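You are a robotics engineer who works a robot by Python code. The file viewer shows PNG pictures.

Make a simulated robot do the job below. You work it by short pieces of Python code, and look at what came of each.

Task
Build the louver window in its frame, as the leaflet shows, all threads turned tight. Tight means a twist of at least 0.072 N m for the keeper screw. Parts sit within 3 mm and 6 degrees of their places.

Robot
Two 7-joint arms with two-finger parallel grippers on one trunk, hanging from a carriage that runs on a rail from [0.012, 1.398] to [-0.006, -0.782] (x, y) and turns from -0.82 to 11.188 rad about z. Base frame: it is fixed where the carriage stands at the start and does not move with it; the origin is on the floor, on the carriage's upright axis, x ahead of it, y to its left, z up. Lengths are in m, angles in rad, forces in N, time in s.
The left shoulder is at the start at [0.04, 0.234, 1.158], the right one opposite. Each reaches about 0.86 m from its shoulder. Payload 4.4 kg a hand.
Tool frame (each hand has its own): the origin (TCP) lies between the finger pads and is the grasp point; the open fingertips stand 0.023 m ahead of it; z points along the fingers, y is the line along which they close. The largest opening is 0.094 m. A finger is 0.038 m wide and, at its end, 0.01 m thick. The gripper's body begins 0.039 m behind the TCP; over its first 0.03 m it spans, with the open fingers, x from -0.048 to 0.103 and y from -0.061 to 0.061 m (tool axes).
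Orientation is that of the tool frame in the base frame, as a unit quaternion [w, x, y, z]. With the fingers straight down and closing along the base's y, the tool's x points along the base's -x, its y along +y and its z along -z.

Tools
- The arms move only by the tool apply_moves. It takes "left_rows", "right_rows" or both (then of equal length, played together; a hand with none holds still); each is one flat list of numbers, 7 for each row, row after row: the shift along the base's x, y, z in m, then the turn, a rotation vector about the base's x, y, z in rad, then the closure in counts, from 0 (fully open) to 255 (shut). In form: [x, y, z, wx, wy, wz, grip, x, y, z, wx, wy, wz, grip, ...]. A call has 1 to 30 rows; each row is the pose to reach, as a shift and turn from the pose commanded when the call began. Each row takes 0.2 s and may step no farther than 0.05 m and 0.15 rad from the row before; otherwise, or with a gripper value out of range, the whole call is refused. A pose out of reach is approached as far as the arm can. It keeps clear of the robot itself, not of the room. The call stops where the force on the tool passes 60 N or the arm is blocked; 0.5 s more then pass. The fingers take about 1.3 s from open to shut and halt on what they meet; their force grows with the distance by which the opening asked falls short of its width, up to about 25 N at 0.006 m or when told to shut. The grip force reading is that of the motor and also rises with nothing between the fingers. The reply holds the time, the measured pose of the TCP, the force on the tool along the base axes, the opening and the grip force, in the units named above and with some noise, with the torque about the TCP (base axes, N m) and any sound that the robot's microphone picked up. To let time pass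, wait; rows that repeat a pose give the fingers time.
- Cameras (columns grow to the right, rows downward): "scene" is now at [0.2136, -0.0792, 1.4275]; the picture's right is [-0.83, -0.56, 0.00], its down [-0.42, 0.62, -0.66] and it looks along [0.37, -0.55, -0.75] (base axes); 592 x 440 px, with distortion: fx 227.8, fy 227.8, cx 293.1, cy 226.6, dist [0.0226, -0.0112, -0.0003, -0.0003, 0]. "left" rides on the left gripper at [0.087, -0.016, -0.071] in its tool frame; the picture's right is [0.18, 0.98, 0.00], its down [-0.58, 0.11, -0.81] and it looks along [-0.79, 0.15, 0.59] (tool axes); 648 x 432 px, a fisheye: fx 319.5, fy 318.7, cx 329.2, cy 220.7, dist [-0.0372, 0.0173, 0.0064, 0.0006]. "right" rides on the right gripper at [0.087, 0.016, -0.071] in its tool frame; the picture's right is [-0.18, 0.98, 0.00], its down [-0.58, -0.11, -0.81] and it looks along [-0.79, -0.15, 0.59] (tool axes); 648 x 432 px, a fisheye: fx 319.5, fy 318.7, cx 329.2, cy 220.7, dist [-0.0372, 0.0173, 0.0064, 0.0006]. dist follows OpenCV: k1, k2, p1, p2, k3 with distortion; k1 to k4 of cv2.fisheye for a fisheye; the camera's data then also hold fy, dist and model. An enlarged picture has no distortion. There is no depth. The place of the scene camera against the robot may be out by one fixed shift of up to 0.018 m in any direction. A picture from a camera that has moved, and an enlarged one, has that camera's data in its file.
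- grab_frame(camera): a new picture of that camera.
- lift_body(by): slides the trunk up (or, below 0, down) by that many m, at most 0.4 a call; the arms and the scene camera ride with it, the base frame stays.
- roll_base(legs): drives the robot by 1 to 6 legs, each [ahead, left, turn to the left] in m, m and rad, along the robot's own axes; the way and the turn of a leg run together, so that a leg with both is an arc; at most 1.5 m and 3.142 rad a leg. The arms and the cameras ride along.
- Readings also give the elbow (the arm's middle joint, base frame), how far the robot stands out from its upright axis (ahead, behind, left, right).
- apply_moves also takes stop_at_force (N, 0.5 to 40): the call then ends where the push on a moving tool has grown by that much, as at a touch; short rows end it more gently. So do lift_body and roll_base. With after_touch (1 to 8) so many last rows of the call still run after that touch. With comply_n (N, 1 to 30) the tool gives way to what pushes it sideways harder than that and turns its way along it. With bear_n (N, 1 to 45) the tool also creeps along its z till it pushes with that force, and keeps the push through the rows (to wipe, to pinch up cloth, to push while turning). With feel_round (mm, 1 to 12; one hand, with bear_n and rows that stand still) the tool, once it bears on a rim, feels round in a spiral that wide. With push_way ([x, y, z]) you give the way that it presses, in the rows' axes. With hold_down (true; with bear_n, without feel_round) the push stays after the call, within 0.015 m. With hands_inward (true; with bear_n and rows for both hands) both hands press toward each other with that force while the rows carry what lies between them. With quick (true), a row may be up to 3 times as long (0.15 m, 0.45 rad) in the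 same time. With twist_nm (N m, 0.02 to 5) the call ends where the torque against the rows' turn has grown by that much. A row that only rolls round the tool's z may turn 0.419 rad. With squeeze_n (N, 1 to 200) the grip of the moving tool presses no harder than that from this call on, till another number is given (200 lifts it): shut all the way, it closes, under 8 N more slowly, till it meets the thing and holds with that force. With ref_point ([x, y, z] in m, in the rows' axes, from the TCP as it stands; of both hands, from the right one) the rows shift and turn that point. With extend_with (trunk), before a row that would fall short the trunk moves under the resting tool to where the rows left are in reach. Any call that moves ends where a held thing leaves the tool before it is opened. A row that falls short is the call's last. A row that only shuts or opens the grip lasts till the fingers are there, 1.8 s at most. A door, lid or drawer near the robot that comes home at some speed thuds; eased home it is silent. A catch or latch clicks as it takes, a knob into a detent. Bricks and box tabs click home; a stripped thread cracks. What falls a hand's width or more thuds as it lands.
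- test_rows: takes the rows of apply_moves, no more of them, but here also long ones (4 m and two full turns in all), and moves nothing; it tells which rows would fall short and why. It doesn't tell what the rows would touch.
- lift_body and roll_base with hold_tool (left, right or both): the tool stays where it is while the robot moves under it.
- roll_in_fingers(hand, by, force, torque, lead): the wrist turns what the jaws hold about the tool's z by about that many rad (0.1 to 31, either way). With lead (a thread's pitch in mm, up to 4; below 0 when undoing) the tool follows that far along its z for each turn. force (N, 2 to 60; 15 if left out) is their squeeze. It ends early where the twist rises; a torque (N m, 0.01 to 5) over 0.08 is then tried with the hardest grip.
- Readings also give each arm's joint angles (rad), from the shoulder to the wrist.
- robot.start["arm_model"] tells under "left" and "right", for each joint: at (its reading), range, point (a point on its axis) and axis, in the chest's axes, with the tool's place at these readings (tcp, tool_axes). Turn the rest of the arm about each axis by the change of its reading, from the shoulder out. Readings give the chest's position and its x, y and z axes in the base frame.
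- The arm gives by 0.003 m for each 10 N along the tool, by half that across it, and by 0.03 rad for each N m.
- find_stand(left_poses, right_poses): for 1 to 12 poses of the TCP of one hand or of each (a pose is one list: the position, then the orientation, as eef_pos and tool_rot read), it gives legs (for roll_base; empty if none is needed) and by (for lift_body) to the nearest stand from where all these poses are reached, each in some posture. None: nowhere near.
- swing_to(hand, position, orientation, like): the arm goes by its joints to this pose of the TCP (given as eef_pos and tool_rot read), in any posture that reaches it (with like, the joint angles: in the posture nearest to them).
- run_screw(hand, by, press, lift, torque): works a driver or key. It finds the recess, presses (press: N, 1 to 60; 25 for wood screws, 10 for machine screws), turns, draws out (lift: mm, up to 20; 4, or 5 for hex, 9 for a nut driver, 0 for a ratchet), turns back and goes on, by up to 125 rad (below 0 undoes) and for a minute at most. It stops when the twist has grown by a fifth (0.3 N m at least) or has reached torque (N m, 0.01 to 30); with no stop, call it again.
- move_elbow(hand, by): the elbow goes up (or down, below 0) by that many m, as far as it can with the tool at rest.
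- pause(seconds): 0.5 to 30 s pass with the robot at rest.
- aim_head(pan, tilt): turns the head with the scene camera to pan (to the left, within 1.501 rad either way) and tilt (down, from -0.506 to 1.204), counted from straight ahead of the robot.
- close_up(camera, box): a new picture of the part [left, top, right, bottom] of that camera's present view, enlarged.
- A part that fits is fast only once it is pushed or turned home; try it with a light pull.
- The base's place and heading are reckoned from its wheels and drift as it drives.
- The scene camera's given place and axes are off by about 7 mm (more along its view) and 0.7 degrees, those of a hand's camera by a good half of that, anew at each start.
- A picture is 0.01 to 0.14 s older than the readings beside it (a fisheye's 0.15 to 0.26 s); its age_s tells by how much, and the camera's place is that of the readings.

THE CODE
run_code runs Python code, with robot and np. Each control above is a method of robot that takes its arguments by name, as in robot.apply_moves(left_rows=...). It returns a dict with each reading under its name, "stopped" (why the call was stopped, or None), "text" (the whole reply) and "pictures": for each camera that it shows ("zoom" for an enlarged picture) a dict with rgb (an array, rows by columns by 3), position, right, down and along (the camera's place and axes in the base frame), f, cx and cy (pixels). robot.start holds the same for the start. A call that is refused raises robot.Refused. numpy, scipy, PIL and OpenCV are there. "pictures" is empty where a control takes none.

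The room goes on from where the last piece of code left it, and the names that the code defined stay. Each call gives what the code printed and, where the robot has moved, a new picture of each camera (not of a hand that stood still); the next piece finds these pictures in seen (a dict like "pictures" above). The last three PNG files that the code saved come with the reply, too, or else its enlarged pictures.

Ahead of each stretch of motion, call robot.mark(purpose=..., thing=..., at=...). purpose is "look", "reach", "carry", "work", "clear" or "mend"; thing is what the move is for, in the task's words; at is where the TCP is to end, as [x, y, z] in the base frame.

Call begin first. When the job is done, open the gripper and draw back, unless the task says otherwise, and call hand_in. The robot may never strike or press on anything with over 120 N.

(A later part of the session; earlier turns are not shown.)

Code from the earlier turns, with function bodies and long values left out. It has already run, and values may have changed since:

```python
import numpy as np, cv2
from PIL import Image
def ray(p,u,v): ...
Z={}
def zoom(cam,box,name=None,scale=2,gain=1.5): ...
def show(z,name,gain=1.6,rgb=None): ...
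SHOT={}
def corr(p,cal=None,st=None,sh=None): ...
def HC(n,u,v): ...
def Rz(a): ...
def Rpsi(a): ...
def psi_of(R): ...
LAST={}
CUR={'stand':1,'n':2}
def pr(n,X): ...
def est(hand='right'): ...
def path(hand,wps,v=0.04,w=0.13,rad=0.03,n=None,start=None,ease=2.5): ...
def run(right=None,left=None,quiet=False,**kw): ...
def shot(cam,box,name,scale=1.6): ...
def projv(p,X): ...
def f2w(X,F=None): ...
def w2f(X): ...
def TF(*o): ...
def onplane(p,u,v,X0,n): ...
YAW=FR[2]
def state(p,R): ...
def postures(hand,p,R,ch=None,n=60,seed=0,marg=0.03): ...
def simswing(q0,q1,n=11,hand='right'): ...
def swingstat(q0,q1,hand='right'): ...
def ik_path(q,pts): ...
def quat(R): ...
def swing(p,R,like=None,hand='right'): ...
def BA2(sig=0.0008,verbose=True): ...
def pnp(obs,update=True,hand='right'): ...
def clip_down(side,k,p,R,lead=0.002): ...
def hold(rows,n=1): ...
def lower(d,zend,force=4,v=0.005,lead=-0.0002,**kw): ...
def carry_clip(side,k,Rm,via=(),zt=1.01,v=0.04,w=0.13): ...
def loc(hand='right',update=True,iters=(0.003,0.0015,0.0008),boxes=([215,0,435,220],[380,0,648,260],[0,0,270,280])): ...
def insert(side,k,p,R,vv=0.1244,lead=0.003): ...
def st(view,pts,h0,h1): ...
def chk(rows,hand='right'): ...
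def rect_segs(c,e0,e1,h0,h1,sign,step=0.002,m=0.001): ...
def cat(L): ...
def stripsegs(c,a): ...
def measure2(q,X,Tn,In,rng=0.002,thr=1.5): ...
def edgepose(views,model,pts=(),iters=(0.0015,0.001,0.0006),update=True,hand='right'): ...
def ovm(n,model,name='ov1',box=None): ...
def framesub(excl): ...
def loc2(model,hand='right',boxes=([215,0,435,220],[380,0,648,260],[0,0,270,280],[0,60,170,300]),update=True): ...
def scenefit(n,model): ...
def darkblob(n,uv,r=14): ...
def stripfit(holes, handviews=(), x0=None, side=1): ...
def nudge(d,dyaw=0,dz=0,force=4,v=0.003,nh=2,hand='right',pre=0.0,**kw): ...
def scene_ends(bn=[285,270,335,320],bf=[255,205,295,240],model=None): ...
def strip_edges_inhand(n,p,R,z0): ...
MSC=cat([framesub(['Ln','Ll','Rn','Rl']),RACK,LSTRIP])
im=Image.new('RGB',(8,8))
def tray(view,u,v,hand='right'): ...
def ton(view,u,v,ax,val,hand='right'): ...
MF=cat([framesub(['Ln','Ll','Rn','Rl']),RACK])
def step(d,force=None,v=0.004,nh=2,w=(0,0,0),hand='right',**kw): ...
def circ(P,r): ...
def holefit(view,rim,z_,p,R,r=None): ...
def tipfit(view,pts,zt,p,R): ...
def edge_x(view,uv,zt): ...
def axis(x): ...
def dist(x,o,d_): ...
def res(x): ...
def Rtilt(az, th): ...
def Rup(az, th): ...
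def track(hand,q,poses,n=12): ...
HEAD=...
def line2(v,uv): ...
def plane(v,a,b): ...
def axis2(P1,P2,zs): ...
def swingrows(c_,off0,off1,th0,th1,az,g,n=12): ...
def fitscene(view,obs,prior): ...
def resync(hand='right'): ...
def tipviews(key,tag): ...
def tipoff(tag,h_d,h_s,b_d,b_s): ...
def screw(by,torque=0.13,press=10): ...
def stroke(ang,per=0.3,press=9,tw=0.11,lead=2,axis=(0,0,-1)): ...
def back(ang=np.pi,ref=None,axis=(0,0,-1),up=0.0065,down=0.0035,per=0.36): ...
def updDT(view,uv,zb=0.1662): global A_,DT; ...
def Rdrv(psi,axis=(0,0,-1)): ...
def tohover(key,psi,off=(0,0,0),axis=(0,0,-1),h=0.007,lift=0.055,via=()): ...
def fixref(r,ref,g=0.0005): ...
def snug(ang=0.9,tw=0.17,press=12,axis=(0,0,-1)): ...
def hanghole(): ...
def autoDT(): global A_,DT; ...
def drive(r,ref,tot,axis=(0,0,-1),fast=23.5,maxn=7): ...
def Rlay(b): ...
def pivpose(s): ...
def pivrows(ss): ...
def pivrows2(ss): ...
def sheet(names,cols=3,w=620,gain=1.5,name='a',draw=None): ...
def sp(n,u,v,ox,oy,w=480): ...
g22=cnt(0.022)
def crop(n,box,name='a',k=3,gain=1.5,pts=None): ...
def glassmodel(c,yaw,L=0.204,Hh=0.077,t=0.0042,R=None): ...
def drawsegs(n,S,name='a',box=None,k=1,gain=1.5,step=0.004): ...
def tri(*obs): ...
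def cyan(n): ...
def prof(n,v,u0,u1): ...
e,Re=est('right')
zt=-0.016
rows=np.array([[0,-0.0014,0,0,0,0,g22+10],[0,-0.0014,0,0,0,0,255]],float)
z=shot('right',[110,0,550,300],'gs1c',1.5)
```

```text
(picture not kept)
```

```python
def slat_hover(u,z=0.994,zc=1.012,dv=0.0):
    e,Re=est('right'); t=f2w([u,dv,z]); ps=np.pi/2+YAW
    mid=t+(e-t)*0.12; mid[2]=zc
    wps=[(np.r_[e[:2],e[2]+0.03],None,255),(np.r_[e[:2],zc-0.004],None,255),(mid,Rpsi(ps-0.05),255),(t,Rpsi(ps),255)]
    return hold(path('right',wps,v=0.03,w=0.12,rad=0.012),2),t
rows,t=slat_hover(0.096); e,_=est('right')
print(np.round(np.c_[rows[:,:3]+e,rows[:,5]],4)); chk(rows)
robot.mark(purpose='carry',thing='glass slat 1',at=list(map(float,f2w([0.096,0,0.914]))))
r=run(right=rows)
p,R=loc2(MF,update=False)
z=shot('right',[0,0,648,330],'gh1',1.5); SHOT[z['shot']]=SHOT[Z[LAST['names'][0]]['shot']]; show(z,'a',1.5)
shot('scene',[230,170,410,330],'sc_b',1.5); scenefit('sc_b',MSC); show(Z['sc_b'],'b',1.5); im.save('s.png')
```

```text
[[ 0.653  -1.214   0.9059  0.    ]
 [ 0.653  -1.214   0.9234  0.    ]
 [ 0.653  -1.214   0.9511  0.    ]
 [ 0.653  -1.214   0.9801  0.    ]
 [ 0.653  -1.2094  1.0063  0.0349]
 [ 0.653  -1.1942  1.0084  0.151 ]
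 [ 0.653  -1.1791  1.0087  0.2671]
 [ 0.6531 -1.1639  1.009   0.3832]
 [ 0.6531 -1.1487  1.0093  0.4993]
 [ 0.6531 -1.1335  1.0096  0.6154]
 [ 0.6531 -1.1183  1.0099  0.7315]
 [ 0.6531 -1.1031  1.0102  0.8475]
 [ 0.6532 -1.0879  1.0105  0.9636]
 [ 0.6532 -1.0727  1.0108  1.0797]
 [ 0.6532 -1.0575  1.0111  1.1958]
 [ 0.6532 -1.0424  1.0115  1.3119]
 [ 0.6532 -1.0272  1.0118  1.428 ]
 [ 0.6533 -1.0074  1.0067  1.5323]
 [ 0.6533 -0.993   0.9971  1.5598]
 [ 0.6533 -0.9882  0.994   1.5685]
 [ 0.6533 -0.9882  0.994   1.5685]
 [ 0.6533 -0.9882  0.994   1.5685]]
22 every row is in reach
right est [ 0.6533 -0.9882  0.994 ] psi 1.5575 | rep-est [ 1.2053  0.0284 -0.0421] [ 2.4003 -2.8807  3.0276] 
   F [-0.6, 0.4, -1.2] T [-0.01, 0.0, -0.01] gap 0.0047 25.5 q [1.011, 1.332, -0.949, 1.585, 1.445, -1.639, -0.918]
L86 n [69, 240, 99, 137] med 0.4571785113564354 true [ 0.655  -0.991   0.9935] psi 1.5525 [0.004  0.0064] -est [ 1.7024 -2.783  -0.5144] -rep [ 0.5 -2.8 -0.5]
scene n 573 med px 0.09906897030905022 [-1.3735 -1.7442  0.6037 -3.121   2.5266 -0.6669]
at 632 s; pictures: scene, right, sc_b.png, b.png, s.png
```

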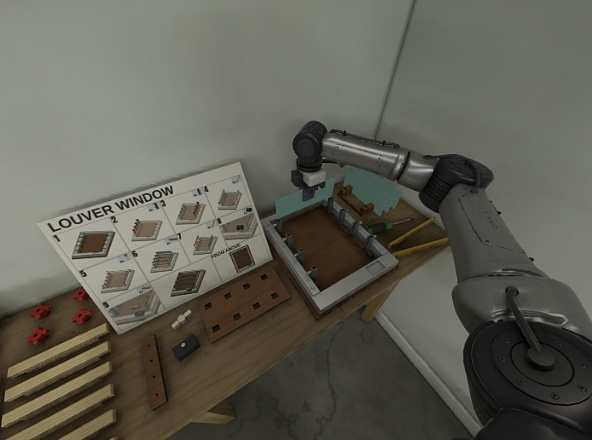

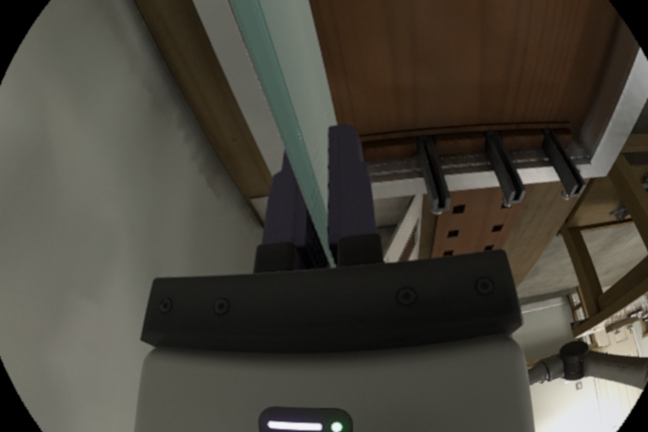

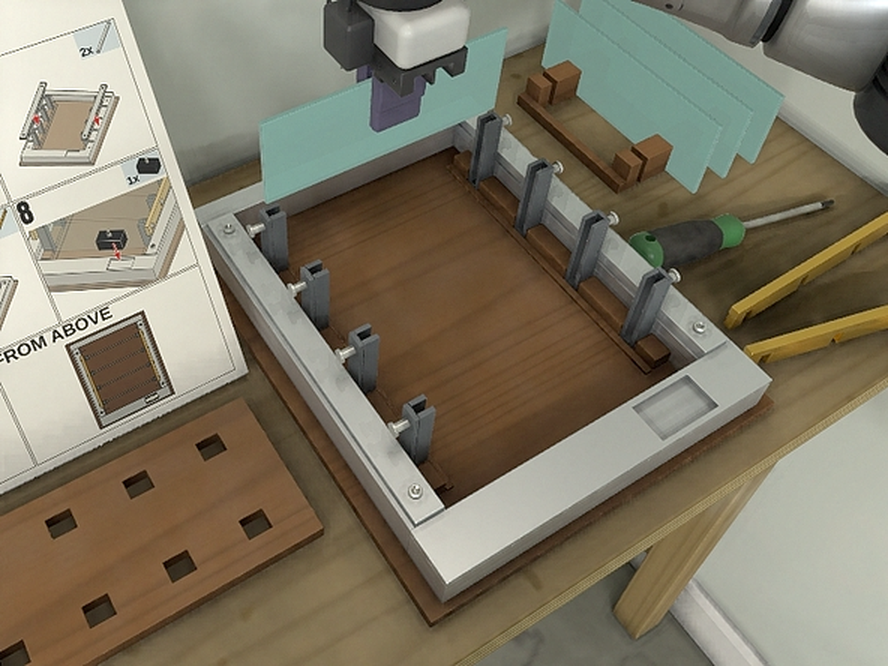

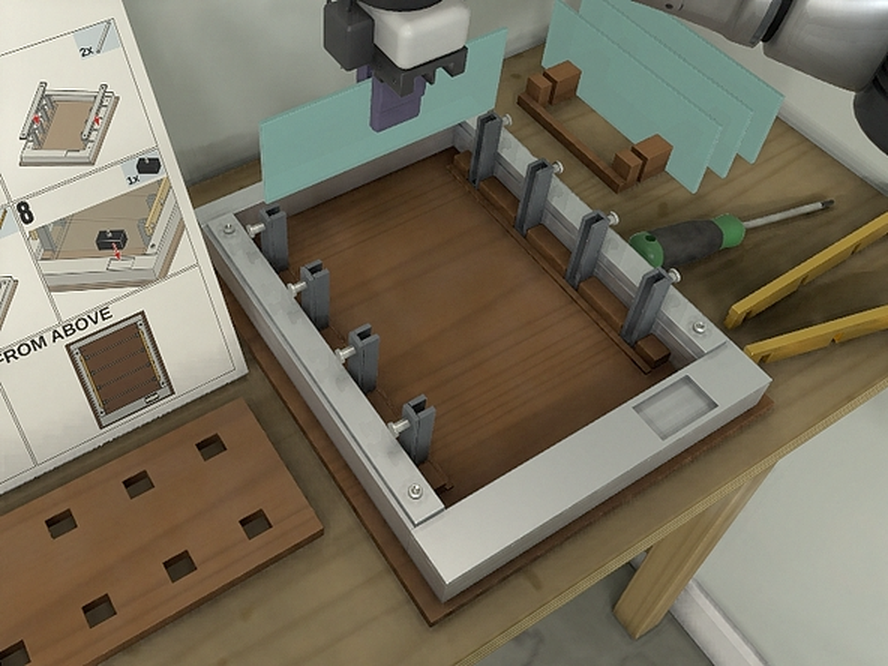

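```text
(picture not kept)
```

```python
def pix(cam,X):
    q=seen[cam] if cam in seen else LASTSEEN[cam]
    return q
print([k for k in seen]); 
def scbox(X,w=22):
    # pixel in the plain scene picture (radial distortion small)
    q=SCN; R=np.array([q['right'],q['down'],q['along']]); d=R@(np.array(X)-q['position']); x=d[:2]/d[2]; r2=x@x; k=q['dist']; x=x*(1+k[0]*r2+k[1]*r2*r2)
    u=q['cx']+q['f']*x[0]; v=q['cy']+q['f']*x[1]; return [u-w*4/3,v-w,u+w*4/3,v+w]
SCN=seen['scene']
def scz(X,name,w=20,scale=2):
    z=shot('scene',scbox(X,w),name,scale); z['shot']=Z['sc_b']['shot']; return z
zl=scz(f2w([0.096,0.1,0.93]),'e1L',18); zr=scz(f2w([0.096,-0.1,0.93]),'e1R',18)
print(zl['f'],zr['f'])
z=shot('left',[195,0,275,45],'e1l',1.5)
show(zl,'a',1.5); show(zr,'b',1.5); show(z,'c',1.5)
```

```text
['scene', 'right', 'left']
2810.1 2810.1
at 632 s; pictures: a.png, b.png, c.png
```

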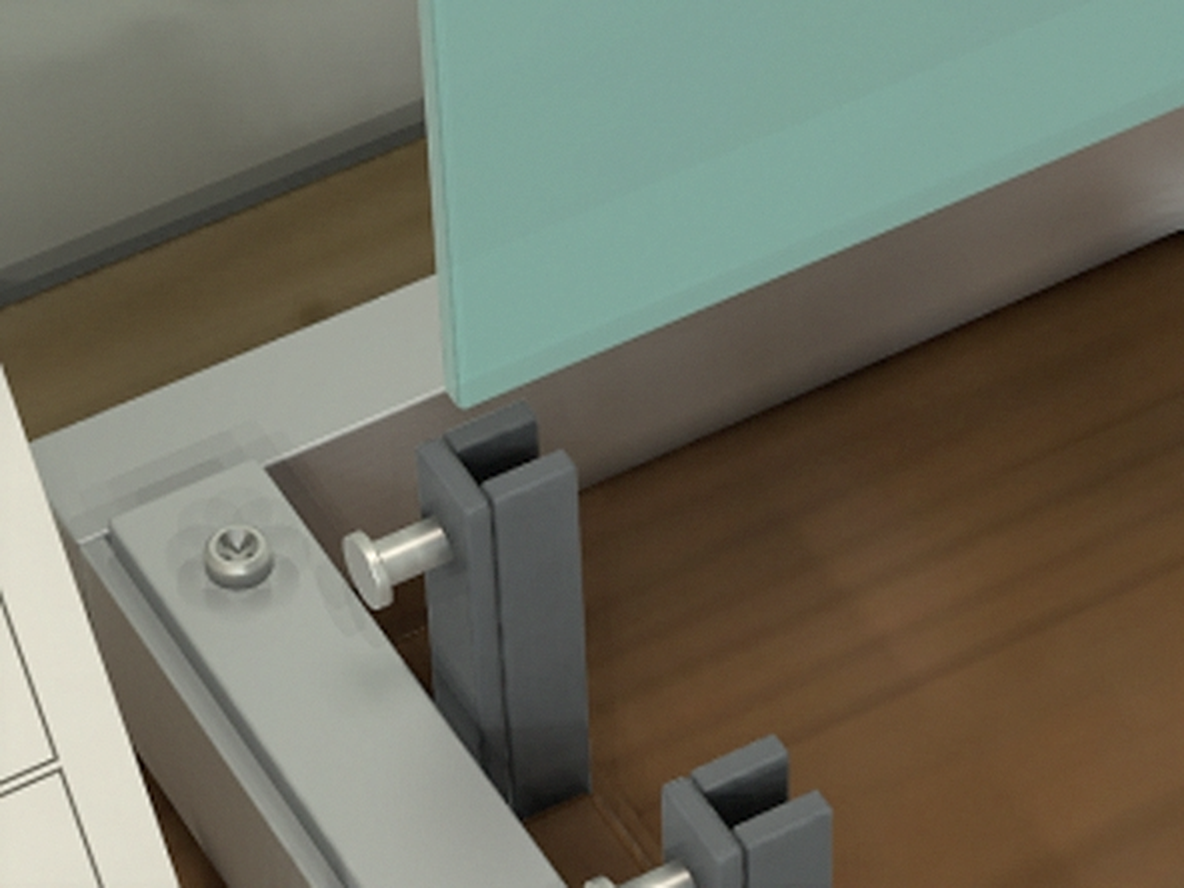

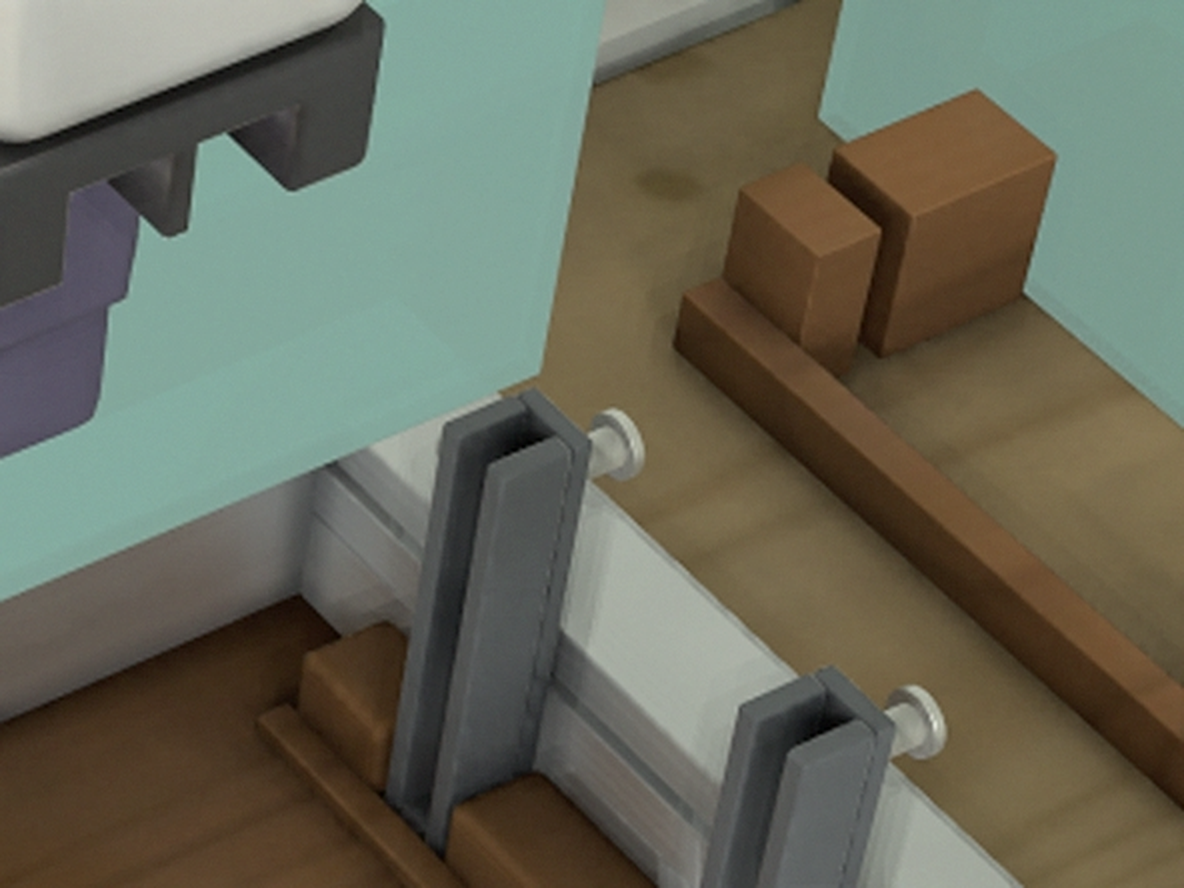

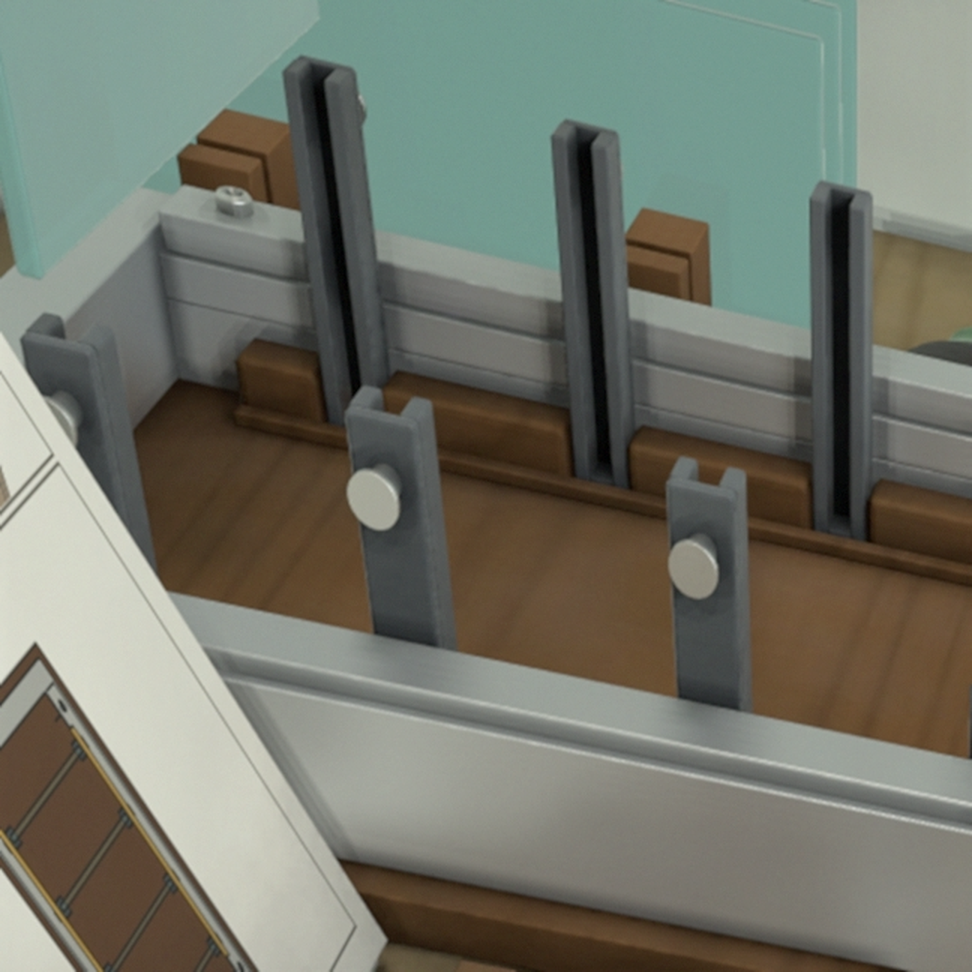

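```python
def reltri(refs,obs):
    # refs: {view:[(X,u,v),..]}, obs: {view:(u,v)} -> frame coords in mm
    o=[]
    for n,(u,v) in obs.items():
        d=np.mean([pr(n,X)-np.array([a,b]) for X,a,b in refs[n]],0)
        o.append(HC(n,u+d[0],v+d[1])); print('  ',n,'shift',np.round([pr(n,X)-np.array([a,b]) for X,a,b in refs[n]],1).tolist())
    X,e=tri(*o); return w2f(X)*1000,np.round(np.array(e)*1000,2)
ZT=0.9235
def cref(u,sg): return f2w([u,sg*0.093,ZT]),f2w([u,sg*0.109,ZT])
a,b=cref(0.096,1)
print('L',reltri({'e1L':[(a,549,431),(b,442,477)],'e1l':[(a,77,323),(b,57,344)]},{'e1L':(454,400),'e1l':(30,275)}))
a,b=cref(0.096,-1)
print('R near face',reltri({'e1R':[(a,472,450),(b,561,416)],'e1l':[(a,319,76),(b,327,62)]},{'e1R':(541,374),'e1l':(319,17)}))
print('tool',w2f(p)*1000,psi_of(R)-np.pi/2-YAW)
```

```text
e1L shift [[-9.6, -0.5], [-15.5, 2.0]]
   e1l shift [[13.2, 6.8], [8.4, 10.7]]
L (array([ 99.2828, 104.8593, 933.0175]), array([0.49, 0.49]))
   e1R shift [[-5.4, -0.6], [-1.0, -6.6]]
   e1l shift [[7.5, 16.3], [16.3, 13.5]]
R near face (array([  96.235 , -103.8234,  932.6755]), array([0.01, 0.01]))
tool [ 97.7392  -2.7601 993.4856] -0.005017699351394154
at 632 s; pictures: none, as the robot has not moved
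```

```python
def clipmodel(u,sg,W=0.0138,cw=0.0064,v0=0.093,vb=0.1052,v1=0.109,zt=ZT,dz=0.02):
    P=lambda a,b,z=zt: f2w([u+a,sg*b,z])
    o=[(-W/2,v0),(-W/2,v1),(W/2,v1),(W/2,v0),(cw/2,v0),(cw/2,vb),(-cw/2,vb),(-cw/2,v0)]
    S=[(P(*o[i]),P(*o[(i+1)%8])) for i in range(8)]
    S+=[(P(*o[i]),P(*o[i],zt-dz)) for i in (0,1,2,3,4,7)]
    return S
def panel(n,X,S=(),half=0.013,size=480,gain=1.5,S2=()):
    z=Z[n]; q=corr(z); c=projv(q,np.array([X]))[0]; d=np.linalg.norm(X-q['position']); h=half*q['f']/d; k=size/(2*h)
    a=z['rgb'].astype(float); a=(255*np.clip(a/255*gain,0,1)**0.85).astype(np.uint8)
    M=np.array([[k,0,size/2-k*c[0]],[0,k,size/2-k*c[1]]]); i=cv2.warpAffine(a,M,(size,size),flags=cv2.INTER_CUBIC)
    for SS,col in ((S,(255,0,0)),(S2,(255,255,0))):
      for a_,b_ in SS:
        m=max(2,int(np.linalg.norm(a_-b_)/0.0008)+1)
        for u,v in projv(q,np.linspace(a_,b_,m))@M[:,:2].T+M[:,2]:
            if -50<u<6000 and -50<v<6000: cv2.circle(i,(int(round(u*16)),int(round(v*16))),16,col,-1,cv2.LINE_AA,4)
    return i,(n,M)
PAN={}
def panels(items,name='a',cols=2,**k):
    P=[panel(*it[:2],*it[2:3],S2=it[3] if len(it)>3 else (),**k) for it in items]; s=P[0][0].shape[0]
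    rows=(len(P)+cols-1)//cols; A=np.zeros((rows*s,cols*s,3),np.uint8)
    for j,(i,m) in enumerate(P): A[(j//cols)*s:(j//cols+1)*s,(j%cols)*s:(j%cols+1)*s]=i
    PAN[name]=([m for i,m in P],s,cols); Image.fromarray(A).save(name+'.png')
def PP(u,v,name='a'):
    ms,s,cols=PAN[name]; j=int(v//s)*cols+int(u//s); n,M=ms[j]; x=(u%s-M[0,2])/M[0,0]; y=(v%s-M[1,2])/M[1,1]; sc=Z[n]['scale']
    return n,(x+.5)*sc-.5,(y+.5)*sc-.5
print(HEAD)
obs=[('e1l',HEAD['Rf'],233,193),('e1l',f2w([0.032,0.120,0.912]),373,497),('e1l',f2w([-0.032,0.120,0.912]),693,568)]
for u,sg,a_,b_ in [(0.096,-1,319,74),(0.032,-1,584,138),(-0.032,-1,841,200),(0.032,1,398,394),(-0.032,1,714,466)]: obs.append(('e1l',f2w([u,sg*0.0935,ZT]),a_,b_))
pnp(obs,update=False,hand='left')
it=[]
for n,sg in (('e1L',1),('e1R',-1),('e1l',1),('e1l',-1)): it.append((n,f2w([0.096,sg*0.102,0.926]),clipmodel(0.096,sg)))
panels(it,'a',half=0.016)
```

```text
{'Ln': array([ 0.431 , -0.8627,  0.8886]), 'Lf': array([ 0.6869, -0.8661,  0.8886]), 'Rn': array([ 0.4277, -1.1078,  0.8886]), 'Rf': array([ 0.684 , -1.1112,  0.8886])}
res [1.4 0.9 0.1 1.7 1.  0.5 1.4 2.1]
true [ 0.3918 -0.268   1.06  ] psi 1.8836 [-0.0003 -1.    ] -est [-8.2441  1.9716 -0.0293] -rep [-0.9348 -0.9866  0.0162]
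at 632 s; pictures: a.png
```

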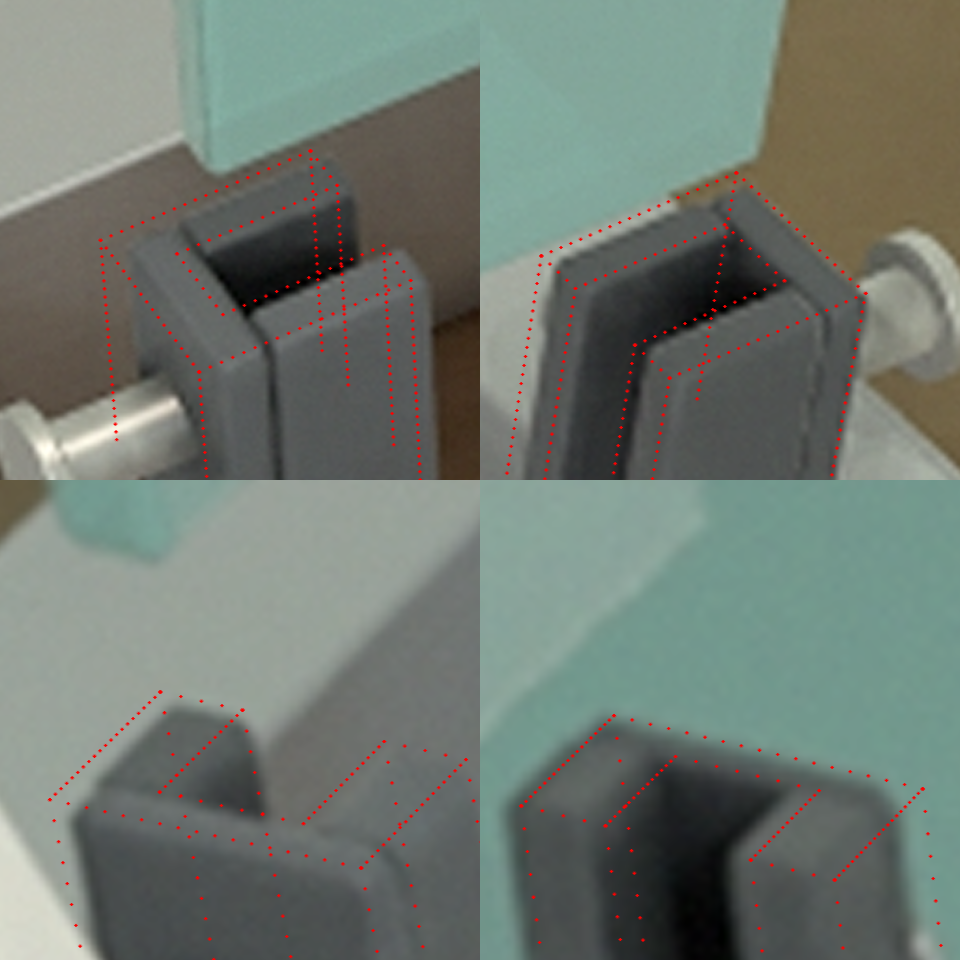

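```python
def onu(o,u): return w2f(onplane(*HC(*o),f2w([u,0,0]),Rz(YAW)[:,0]))*1000
def onv(o,v): return w2f(onplane(*HC(*o),f2w([0,v,0]),Rz(YAW)[:,1]))*1000
def onzz(o,z): return w2f(onplane(*HC(*o),np.array([0,0,z]),np.array([0,0,1.])))*1000
print('L near bottom',onu(PP(217,174),0.0963),'L end far edge',onu(PP(184,135),0.1013))
print('R near bottom',onu(PP(758,157),0.0958))
print('tri L centre',TF(PP(201,160),PP(115,552)),'R near',TF(PP(758,157),PP(705,522)))
# clip mouths
print('L clip far wall inner end top',TF(PP(328,175),PP(205,712)),' back top centre',TF(PP(187,298),PP(228,822)))
print('R clip far wall',TF(PP(577,275),PP(555,808)),'near wall',TF(PP(668,362),PP(785,862)),'back',TF(PP(790,245),PP(745,765)))
for nm,uv in dict(a=(132,257),b=(222,372),c=(268,343),d=(250,315),e=(188,228),f=(186,212),g=(320,160),h=(348,190),i=(398,252),j=(428,285)).items(): print(nm,onzz(PP(*uv),ZT-0.0003))
for nm,uv in dict(a=(556,262),b=(590,292),c=(648,350),d=(688,378),e=(728,232),f=(790,287),g=(740,178),h=(864,298)).items(): print(nm,onzz(PP(*uv),ZT-0.0003))
```

```text
L near bottom [ 96.3    103.2154 932.7963] L end far edge [101.3    103.0326 931.9019]
R near bottom [  95.8    -103.8833  932.4291]
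tri L centre (array([ 99.5425, 102.9535, 931.5752]), array([0.42, 0.42])) R near (array([  96.0125, -103.9659,  932.4011]), array([0.14, 0.14]))
L clip far wall inner end top (array([100.9358,  92.7994, 922.9377]), array([0.13, 0.13]))  back top centre (array([ 95.7174, 106.3876, 923.1981]), array([0.14, 0.14]))
R clip far wall (array([101.3454, -94.5152, 922.9708]), array([0.58, 0.58])) near wall (array([ 91.2537, -94.3433, 923.1019]), array([0.45, 0.45])) back (array([  96.6236, -108.5096,  922.6783]), array([0.45, 0.45]))
a [100.6823 107.7913 923.2   ]
b [ 88.5038 107.5859 923.2   ]
c [ 89.2185 103.7311 923.2   ]
d [ 92.0377 103.5487 923.2   ]
e [101.0917 103.325  923.2   ]
f [102.4484 102.7429 923.2   ]
g [102.036   92.7234 923.2   ]
h [ 98.6498  92.4471 923.2   ]
i [ 91.9759  92.3314 923.2   ]
j [ 88.3365  92.0767 923.2   ]
a [102.125  -93.6955 923.2   ]
b [ 98.6304 -93.8367 923.2   ]
c [ 92.1809 -93.6752 923.2   ]
d [ 88.6904 -94.2672 923.2   ]
e [  98.7057 -105.1855  923.2   ]
f [  92.3221 -105.3732  923.2   ]
g [ 102.5673 -109.1337  923.2   ]
h [  88.9903 -108.8705  923.2   ]
at 632 s; pictures: none, as the robot has not moved
```

```python
def uvw(du,dv,dz): return Rz(YAW)@np.array([du,dv,dz])/1000
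def slatsegs(uc,vc,zb,dyaw=0,L=0.207,t=0.005,Hh=0.03):
    P=lambda a,b,z: f2w([uc+a*t/2-dyaw*b*L/2,vc+b*L/2,z])
    S=[]
    for a in (-1,1): S+=[(P(a,-1,zb),P(a,1,zb))]+[(P(a,b,zb),P(a,b,zb+Hh)) for b in (-1,1)]
    S+=[(P(-1,b,zb),P(1,b,zb)) for b in (-1,1)]
    return S
LSH=SHOT[Z['e1l']['shot']].copy(); LREF=Z['e1l']
def leftz(X,name,w=14):
    q=seen['left'] if 'left' in seen else LEFTP
    u,v=projv(LEFTP,np.array([X]))[0]; v=max(v,w*0.7+0.1)
    z=shot('left',[u-w,v-w*0.7,u+w,v+w*0.7],name,1.0); z['shot']=LREF['shot']; return z
LEFTP=seen['left']
def endviews(u,tag,zb=0.925,S2=(),half=0.013,zc=0.926):
    shot('scene',[230,170,410,330],'sc_b',1.0); scenefit('sc_b',MSC); it=[]
    for sg,nm in ((1,'L'),(-1,'R')):
        X=f2w([u,sg*0.102,zc]); scz(X,tag+nm,14,1.0); it.append((tag+nm,X,(),S2))
    for sg,nm in ((1,'l'),(-1,'r')):
        X=f2w([u,sg*0.102,zc]); leftz(X,tag+nm); it.append((tag+nm,X,(),S2))
    panels(it,'a',half=half); im.save('s.png'); im.save('s2.png')
d=uvw(-2.8,-0.4,-7)
rows=np.array([np.r_[d[:2]*0.8,d[2]*0.3,0,0,0.006,255],np.r_[d[:2],d[2]*0.7,0,0,0.007,255],np.r_[d,0,0,0.007,255]])
r=run(right=hold(rows,2))
endviews(0.096,'e2')
```

```text
right est [ 0.6505 -0.9886  0.987 ] psi 1.5645 | rep-est [-0.4415 -1.6041  0.3755] [ 2.6682 -2.5821 -4.7626] 
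   F [0.3, -1.5, -0.9] T [-0.02, 0.0, 0.04] gap 0.0047 25.1 q [0.993, 1.342, -0.953, 1.604, 1.449, -1.62, -0.908]
scene n 574 med px 0.11515049409900195 [-1.1594 -1.3936  0.438  -2.6271  2.077  -0.8065]
at 633 s; pictures: scene, right, a.png, s.png, s2.png
```

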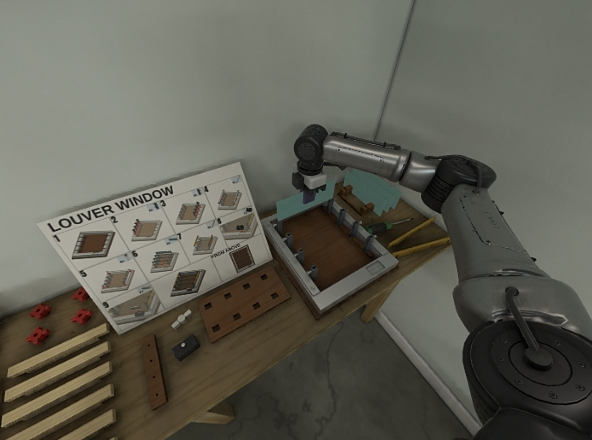

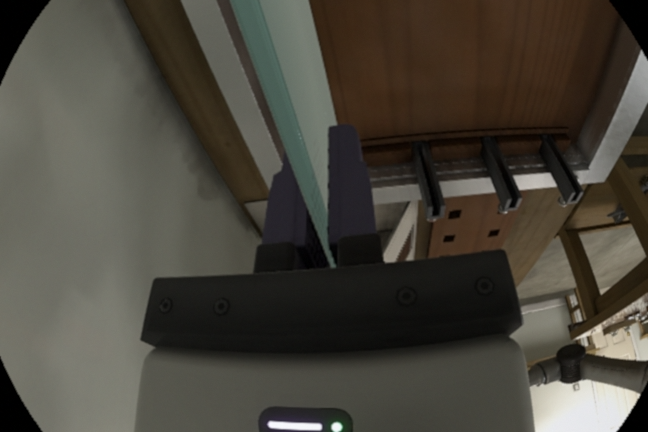

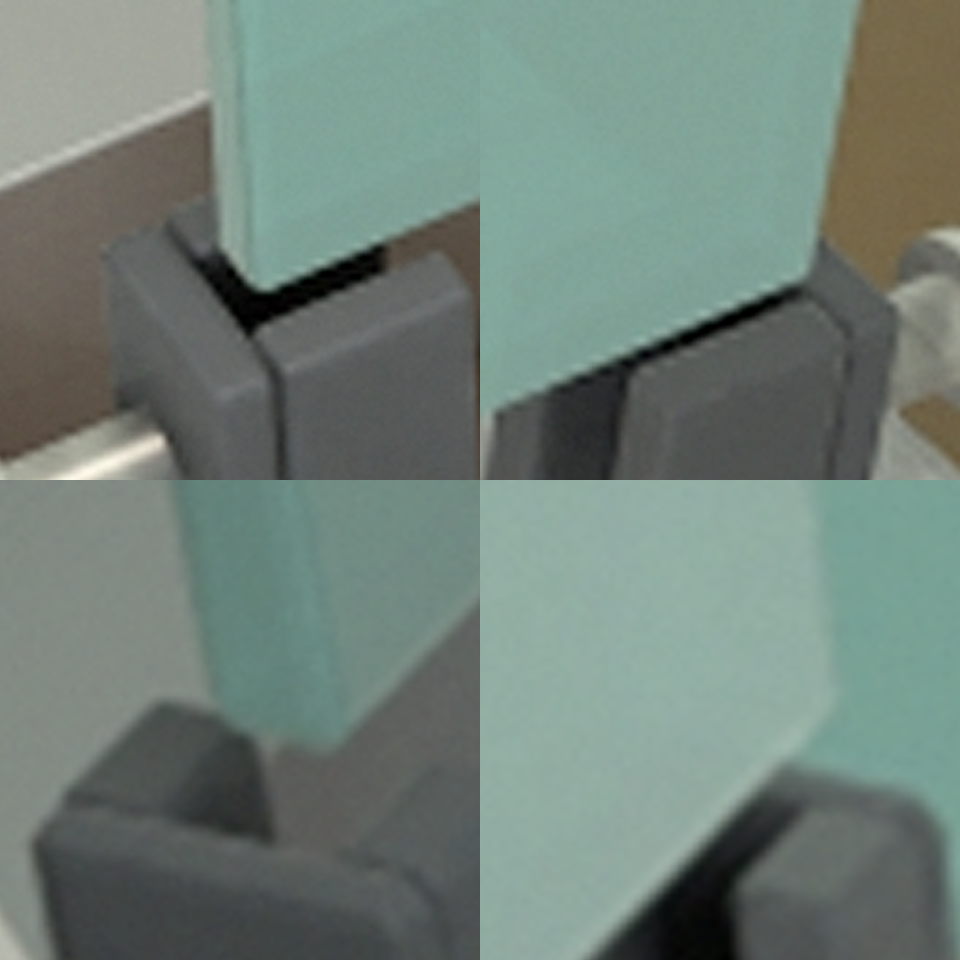

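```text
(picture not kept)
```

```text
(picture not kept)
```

```python
print('L slat end centre',TF(PP(240,270),PP(278,738)))
print('L clip back centre',TF(PP(175,315),PP(225,835)),'near wall/back joint (channel side)',TF(PP(252,332),PP(352,852)))
print('R slat near corner',TF(PP(808,276),PP(836,695)))
print('R clip near wall inner end',TF(PP(655,390),PP(778,878)),'near wall/back joint',TF(PP(800,297),PP(812,803)))
p,R=loc2(MF,update=False); print('tool',w2f(p)*1000,psi_of(R)-np.pi/2-YAW)
```

```text
L slat end centre (array([ 94.2263, 103.0256, 925.9639]), array([0.1, 0.1]))
L clip back centre (array([ 95.4309, 106.6018, 923.5114]), array([0.31, 0.31])) near wall/back joint (channel side) (array([ 92.1856, 103.4841, 923.0243]), array([0.02, 0.02]))
R slat near corner (array([  91.6191, -103.981 ,  926.67  ]), array([0.65, 0.65]))
R clip near wall inner end (array([ 91.6832, -94.3628, 923.2174]), array([0.83, 0.83])) near wall/back joint (array([  93.5041, -105.566 ,  922.9581]), array([0.59, 0.59]))
L87 n [60, 202, 110, 144] med 0.3574786100752104 true [ 0.6504 -0.9913  0.9876] psi 1.5604 [0.0035 0.0063] -est [-0.0595 -2.6829  0.6277] -rep [ 0.4 -1.1  0.3]
tool [ 93.1762  -3.0835 987.6277] 0.0029494782037706967
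at 633 s; pictures: 1187_zoom.png, 1188_zoom.png, 1189_zoom.png
```

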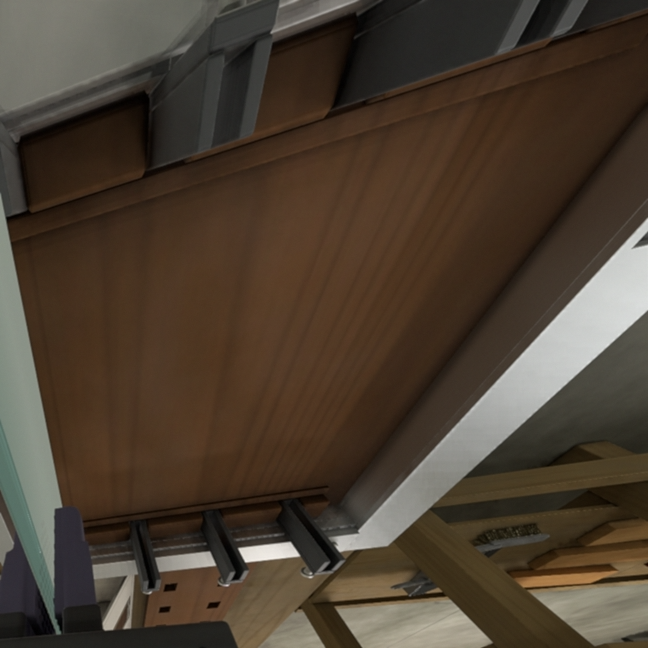

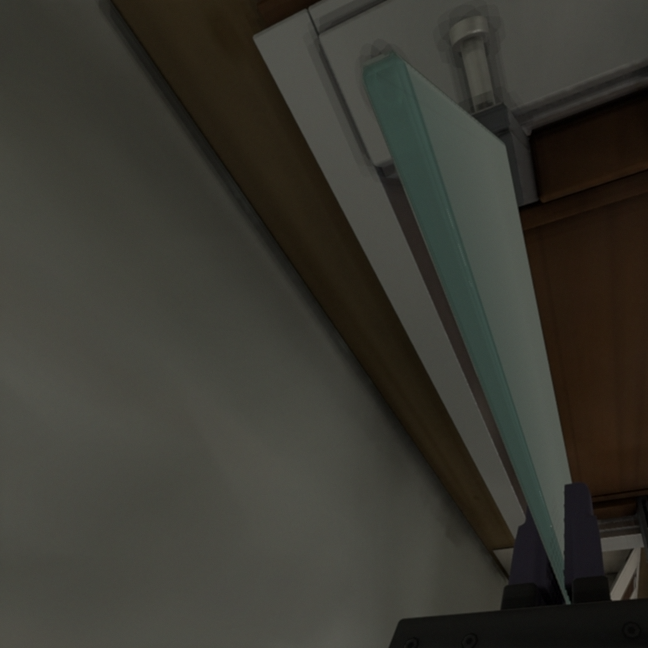

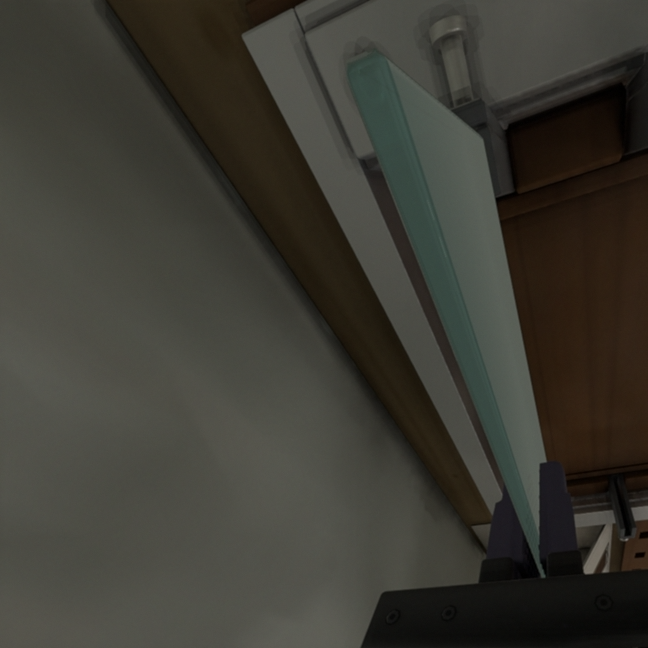

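```python
X=f2w([0.096,-0.104,0.925])
it=[(n,X,clipmodel(0.096,-1,cw=0.0066)) for n in ('L87_2','L87_3')]+[(n,X,()) for n in ('L87_2','L87_3')]
panels(it,'a',half=0.012,gain=2.6)
for b in ([100,0,330,230],[150,0,330,200],[60,0,360,300],[200,0,400,260]):
    z=zoom('right',b,None,1.6); z['stand']=CUR['stand']; z['shot']=Z['L87_2']['shot']; print(b,z['f'],projv(corr(z),np.array([X])),z['rgb'].shape)
im.save('s.png'); im.save('s2.png'); Image.open('a.png').save('a.png')
```

```text
[100, 0, 330, 230] 564.6 [[ 480.1176 -267.5513]] (648, 648, 3)
[150, 0, 330, 200] 701.7 [[ 397.5126 -416.3081]] (648, 648, 3)
[60, 0, 360, 300] 397.4 [[ 483.9714 -127.5841]] (648, 648, 3)
[200, 0, 400, 260] 619.0 [[ 221.4249 -413.098 ]] (648, 648, 3)
at 633 s; pictures: s.png, s2.png, a.png
```

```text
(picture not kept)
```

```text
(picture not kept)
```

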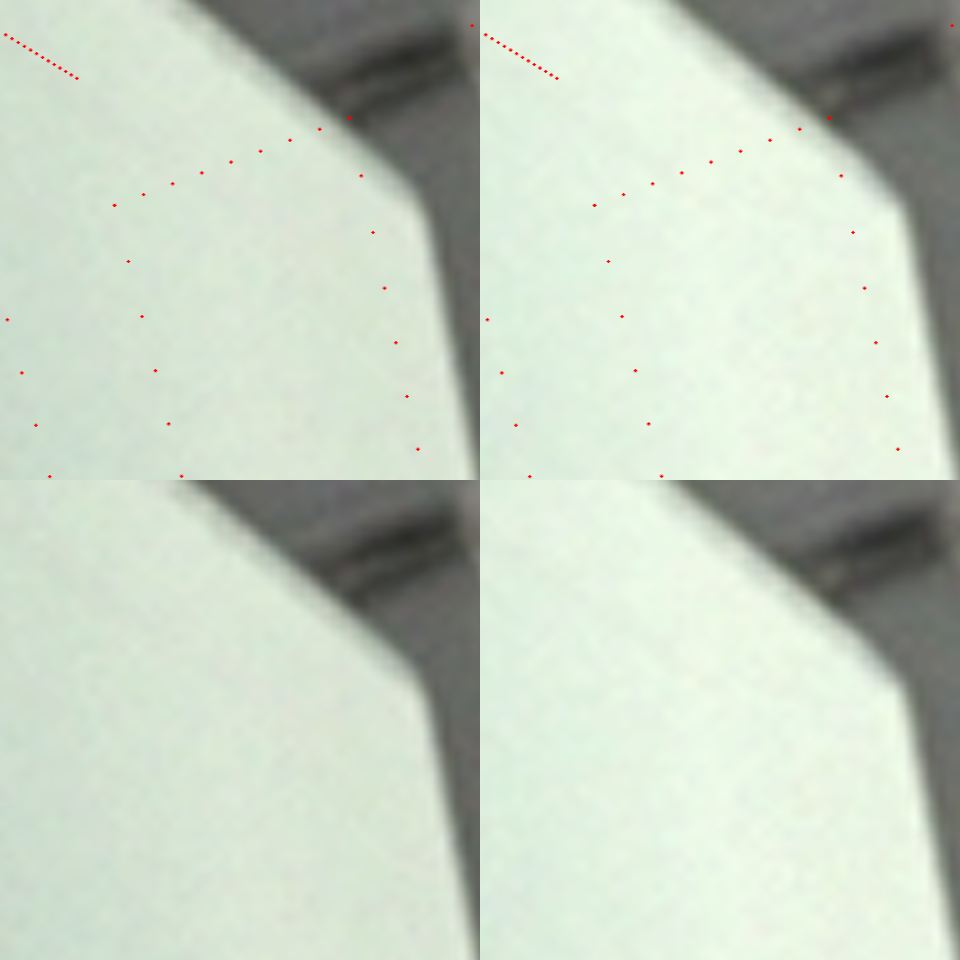

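```python
def vcam(n,X,half,size):
    q=corr(Z[n]); al=X-q['position']; d=np.linalg.norm(al); al=al/d; rt=q['right']-al*(q['right']@al); rt/=np.linalg.norm(rt); dn=np.cross(al,rt)
    return dict(position=q['position'],right=rt,down=dn,along=al,f=size/2*d/half,cx=size/2,cy=size/2)
def panel(n,X,S=(),half=0.013,size=480,gain=1.5,S2=()):
    z=Z[n]; q=corr(z); c=vcam(n,X,half,size)
    uu,vv=np.meshgrid(np.arange(size),np.arange(size)); D=((uu-c['cx'])[...,None]*c['right']+(vv-c['cy'])[...,None]*c['down'])/c['f']+c['along']
    m=projv(q,D.reshape(-1,3)+q['position']).reshape(size,size,2).astype(np.float32)
    a=z['rgb'].astype(float); a=(255*np.clip(a/255*gain,0,1)**0.85).astype(np.uint8)
    i=cv2.remap(a,m[...,0],m[...,1],cv2.INTER_CUBIC)
    for SS,col in ((S,(255,0,0)),(S2,(255,255,0))):
      for a_,b_ in SS:
        k=max(2,int(np.linalg.norm(a_-b_)/(half/16))+1)
        for u,v in projv(c,np.linspace(a_,b_,k)):
            if -50<u<6000 and -50<v<6000: cv2.circle(i,(int(round(u*16)),int(round(v*16))),16,col,-1,cv2.LINE_AA,4)
    return i,(n,c)
def PP(u,v,name='a'):
    ms,s,cols=PAN[name]; j=int(v//s)*cols+int(u//s); n,c=ms[j]; o,d=ray(c,u%s,v%s); x,y=projv(corr(Z[n]),np.array([o+d]))[0]; sc=Z[n]['scale']
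    return n,(x+.5)*sc-.5,(y+.5)*sc-.5
X=f2w([0.094,-0.106,0.925])
it=[(n,X,clipmodel(0.096,-1,cw=0.0066)) for n in ('L87_3',)]+[(n,X,()) for n in ('L87_3',)]
panels(it,'a',half=0.018,gain=2.2)
```

```text
at 633 s; pictures: a.png
```

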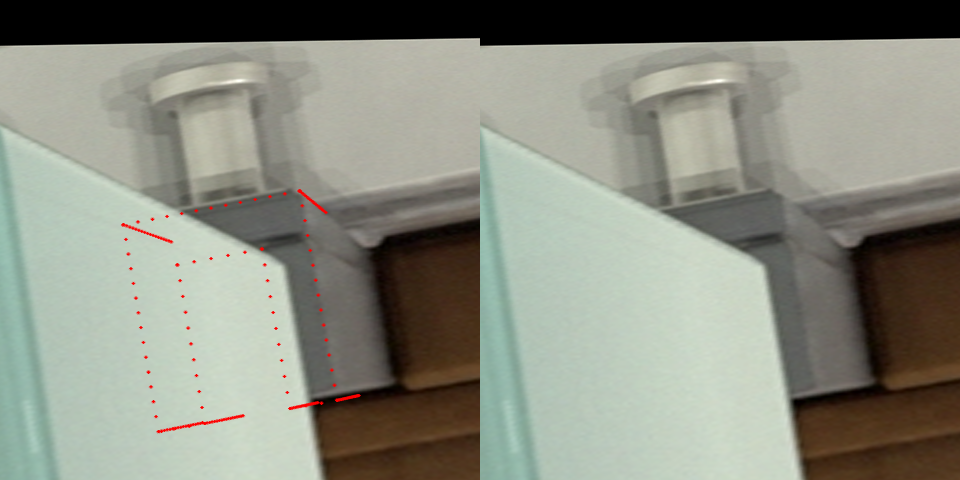

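```python
def corrmove(du,dv,dz,dpsi=0,g=255):
    d=uvw(du,dv,dz); rows=np.array([np.r_[d[:2]*0.7,d[2]*0.4,0,0,dpsi*0.7,g],np.r_[d,0,0,dpsi,g]])
    return run(right=hold(rows,2))
def handend(u,tag,sg=-1):
    p,R=loc2(MF,update=False); print('tool',w2f(p)*1000,psi_of(R)-np.pi/2-YAW); return LAST['names'][3]
def endviews(u,tag,half=0.012,zc=0.926,hand=True):
    shot('scene',[230,170,410,330],'sc_b',1.0); scenefit('sc_b',MSC); it=[]
    hn=handend(u,tag) if hand else None
    for sg,nm in ((1,'L'),(-1,'R')):
        X=f2w([u,sg*0.102,zc]); scz(X,tag+nm,14,1.0); it.append((tag+nm,X,()))
    if hand: it.append((hn,f2w([u-0.002,-0.104,zc]),clipmodel(u,-1,cw=0.0066)))
    for sg,nm in ((1,'l'),(-1,'r')):
        X=f2w([u,sg*0.102,zc]); leftz(X,tag+nm); it.append((tag+nm,X,()))
    im.save('s.png'); im.save('s2.png'); panels(it,'a',half=half,cols=3,size=440,gain=1.8)
r=corrmove(1.9,0,-1.6,0.004)
endviews(0.096,'e3')
```

```text
right est [ 0.6524 -0.9886  0.9854] psi 1.5685 | rep-est [-0.5116 -1.2271  0.0499] [ 4.2402 -4.9169 -0.3052] 
   F [-1.1, 0.7, -0.9] T [-0.02, -0.01, 0.0] gap 0.0047 25.0 q [0.993, 1.335, -0.955, 1.592, 1.443, -1.618, -0.923]
scene n 579 med px 0.10600114809827843 [-1.3329 -1.5073  0.4779 -2.7894  2.3604 -0.697 ]
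L88 n [65, 199, 98, 134] med 0.3690833324773894 true [ 0.6528 -0.9921  0.9861] psi 1.5688 [0.0053 0.0076] -est [ 0.3843 -3.443   0.6806] -rep [ 0.9 -2.2  0.6]
tool [ 95.53    -3.8375 986.0806] 0.011275852323920057
at 634 s; pictures: scene, s.png, s2.png, a.png
```

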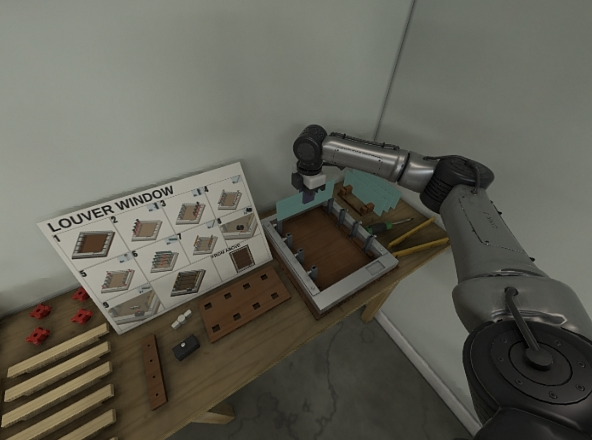

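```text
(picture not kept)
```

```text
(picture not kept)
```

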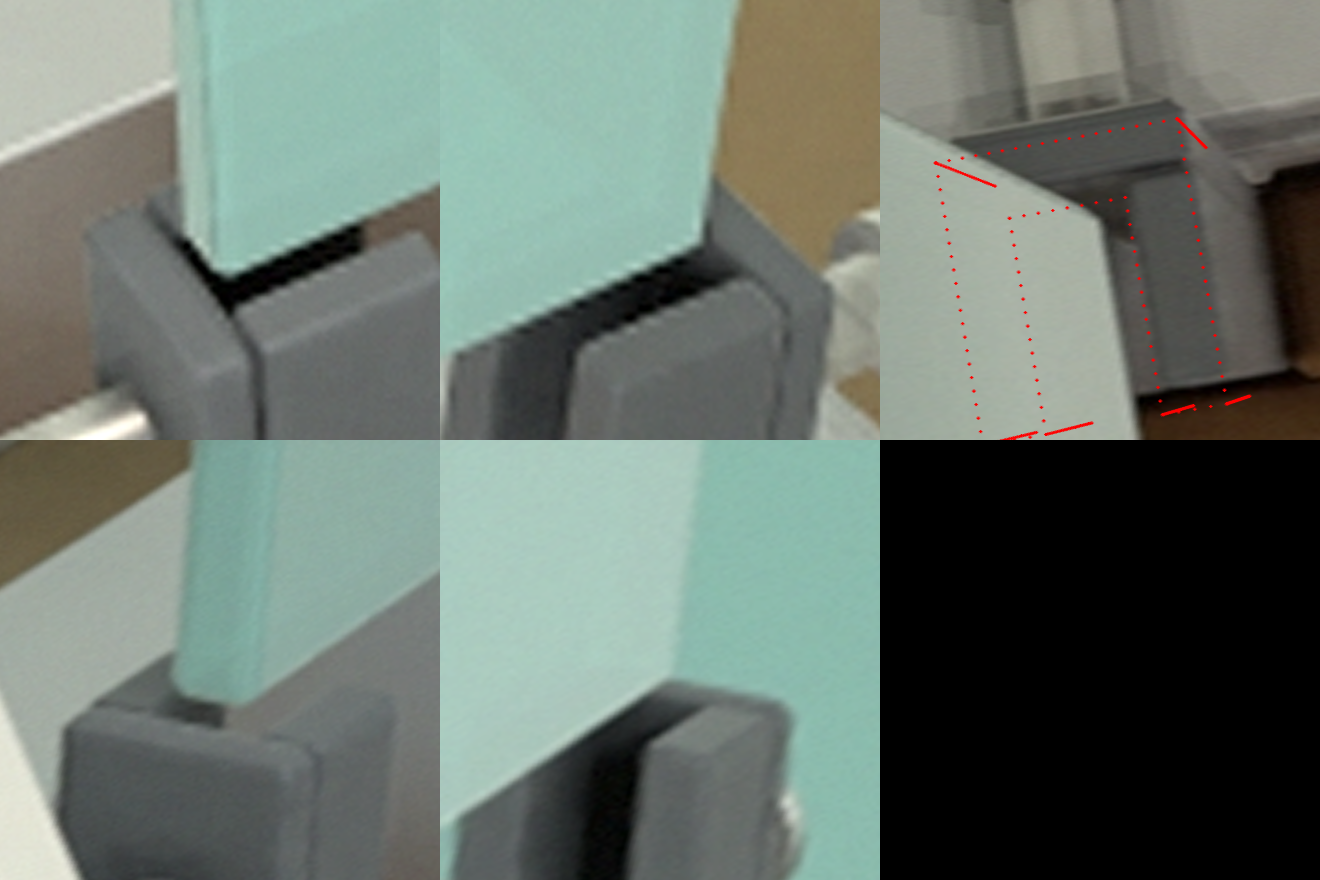

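```python
def slide(du,dv,depth,force=5,first=(0.7,1.7,3,4.5,6.5,9.5),v=5):
    zs=list(first)+list(np.arange(first[-1]+v,depth-5,v))+[depth-4,depth-2,depth]
    rows=np.array([np.r_[uvw(du,dv,-z),0,0,0,255] for z in zs]); print(len(rows))
    return run(right=hold(rows,1),stop_at_force=force)
r=slide(-0.4,-0.9,74)
z=shot('scene',[240,170,370,280],'sl1',1.5); show(z,'a',1.5); im.save('s.png')
```

```text
20
aim was [ 0.652  -0.9895  0.9114]
right est [ 0.6543 -0.9895  0.9136] psi 1.5685 | rep-est [0. 0. 0.] [ 3.0027 -4.9932  0.2268] 
   F [0.4, 1.5, 1.0] T [0.02, 0.04, -0.05] gap 0.0047 25.4 q [0.876, 1.306, -0.995, 1.548, 1.403, -1.463, -0.934]
>> stopped in row 21 (right hand): the force on the tool changed by as much as was asked; the commanded pose now lies on the row's line, as far along as the tool got ["stopped in row 21 (right hand): the force on the tool changed by as much as was asked; the commanded pose now lies on the row's line, as far along as the tool got"]
at 638 s; pictures: scene, right, sl1.png, a.png, s.png
```

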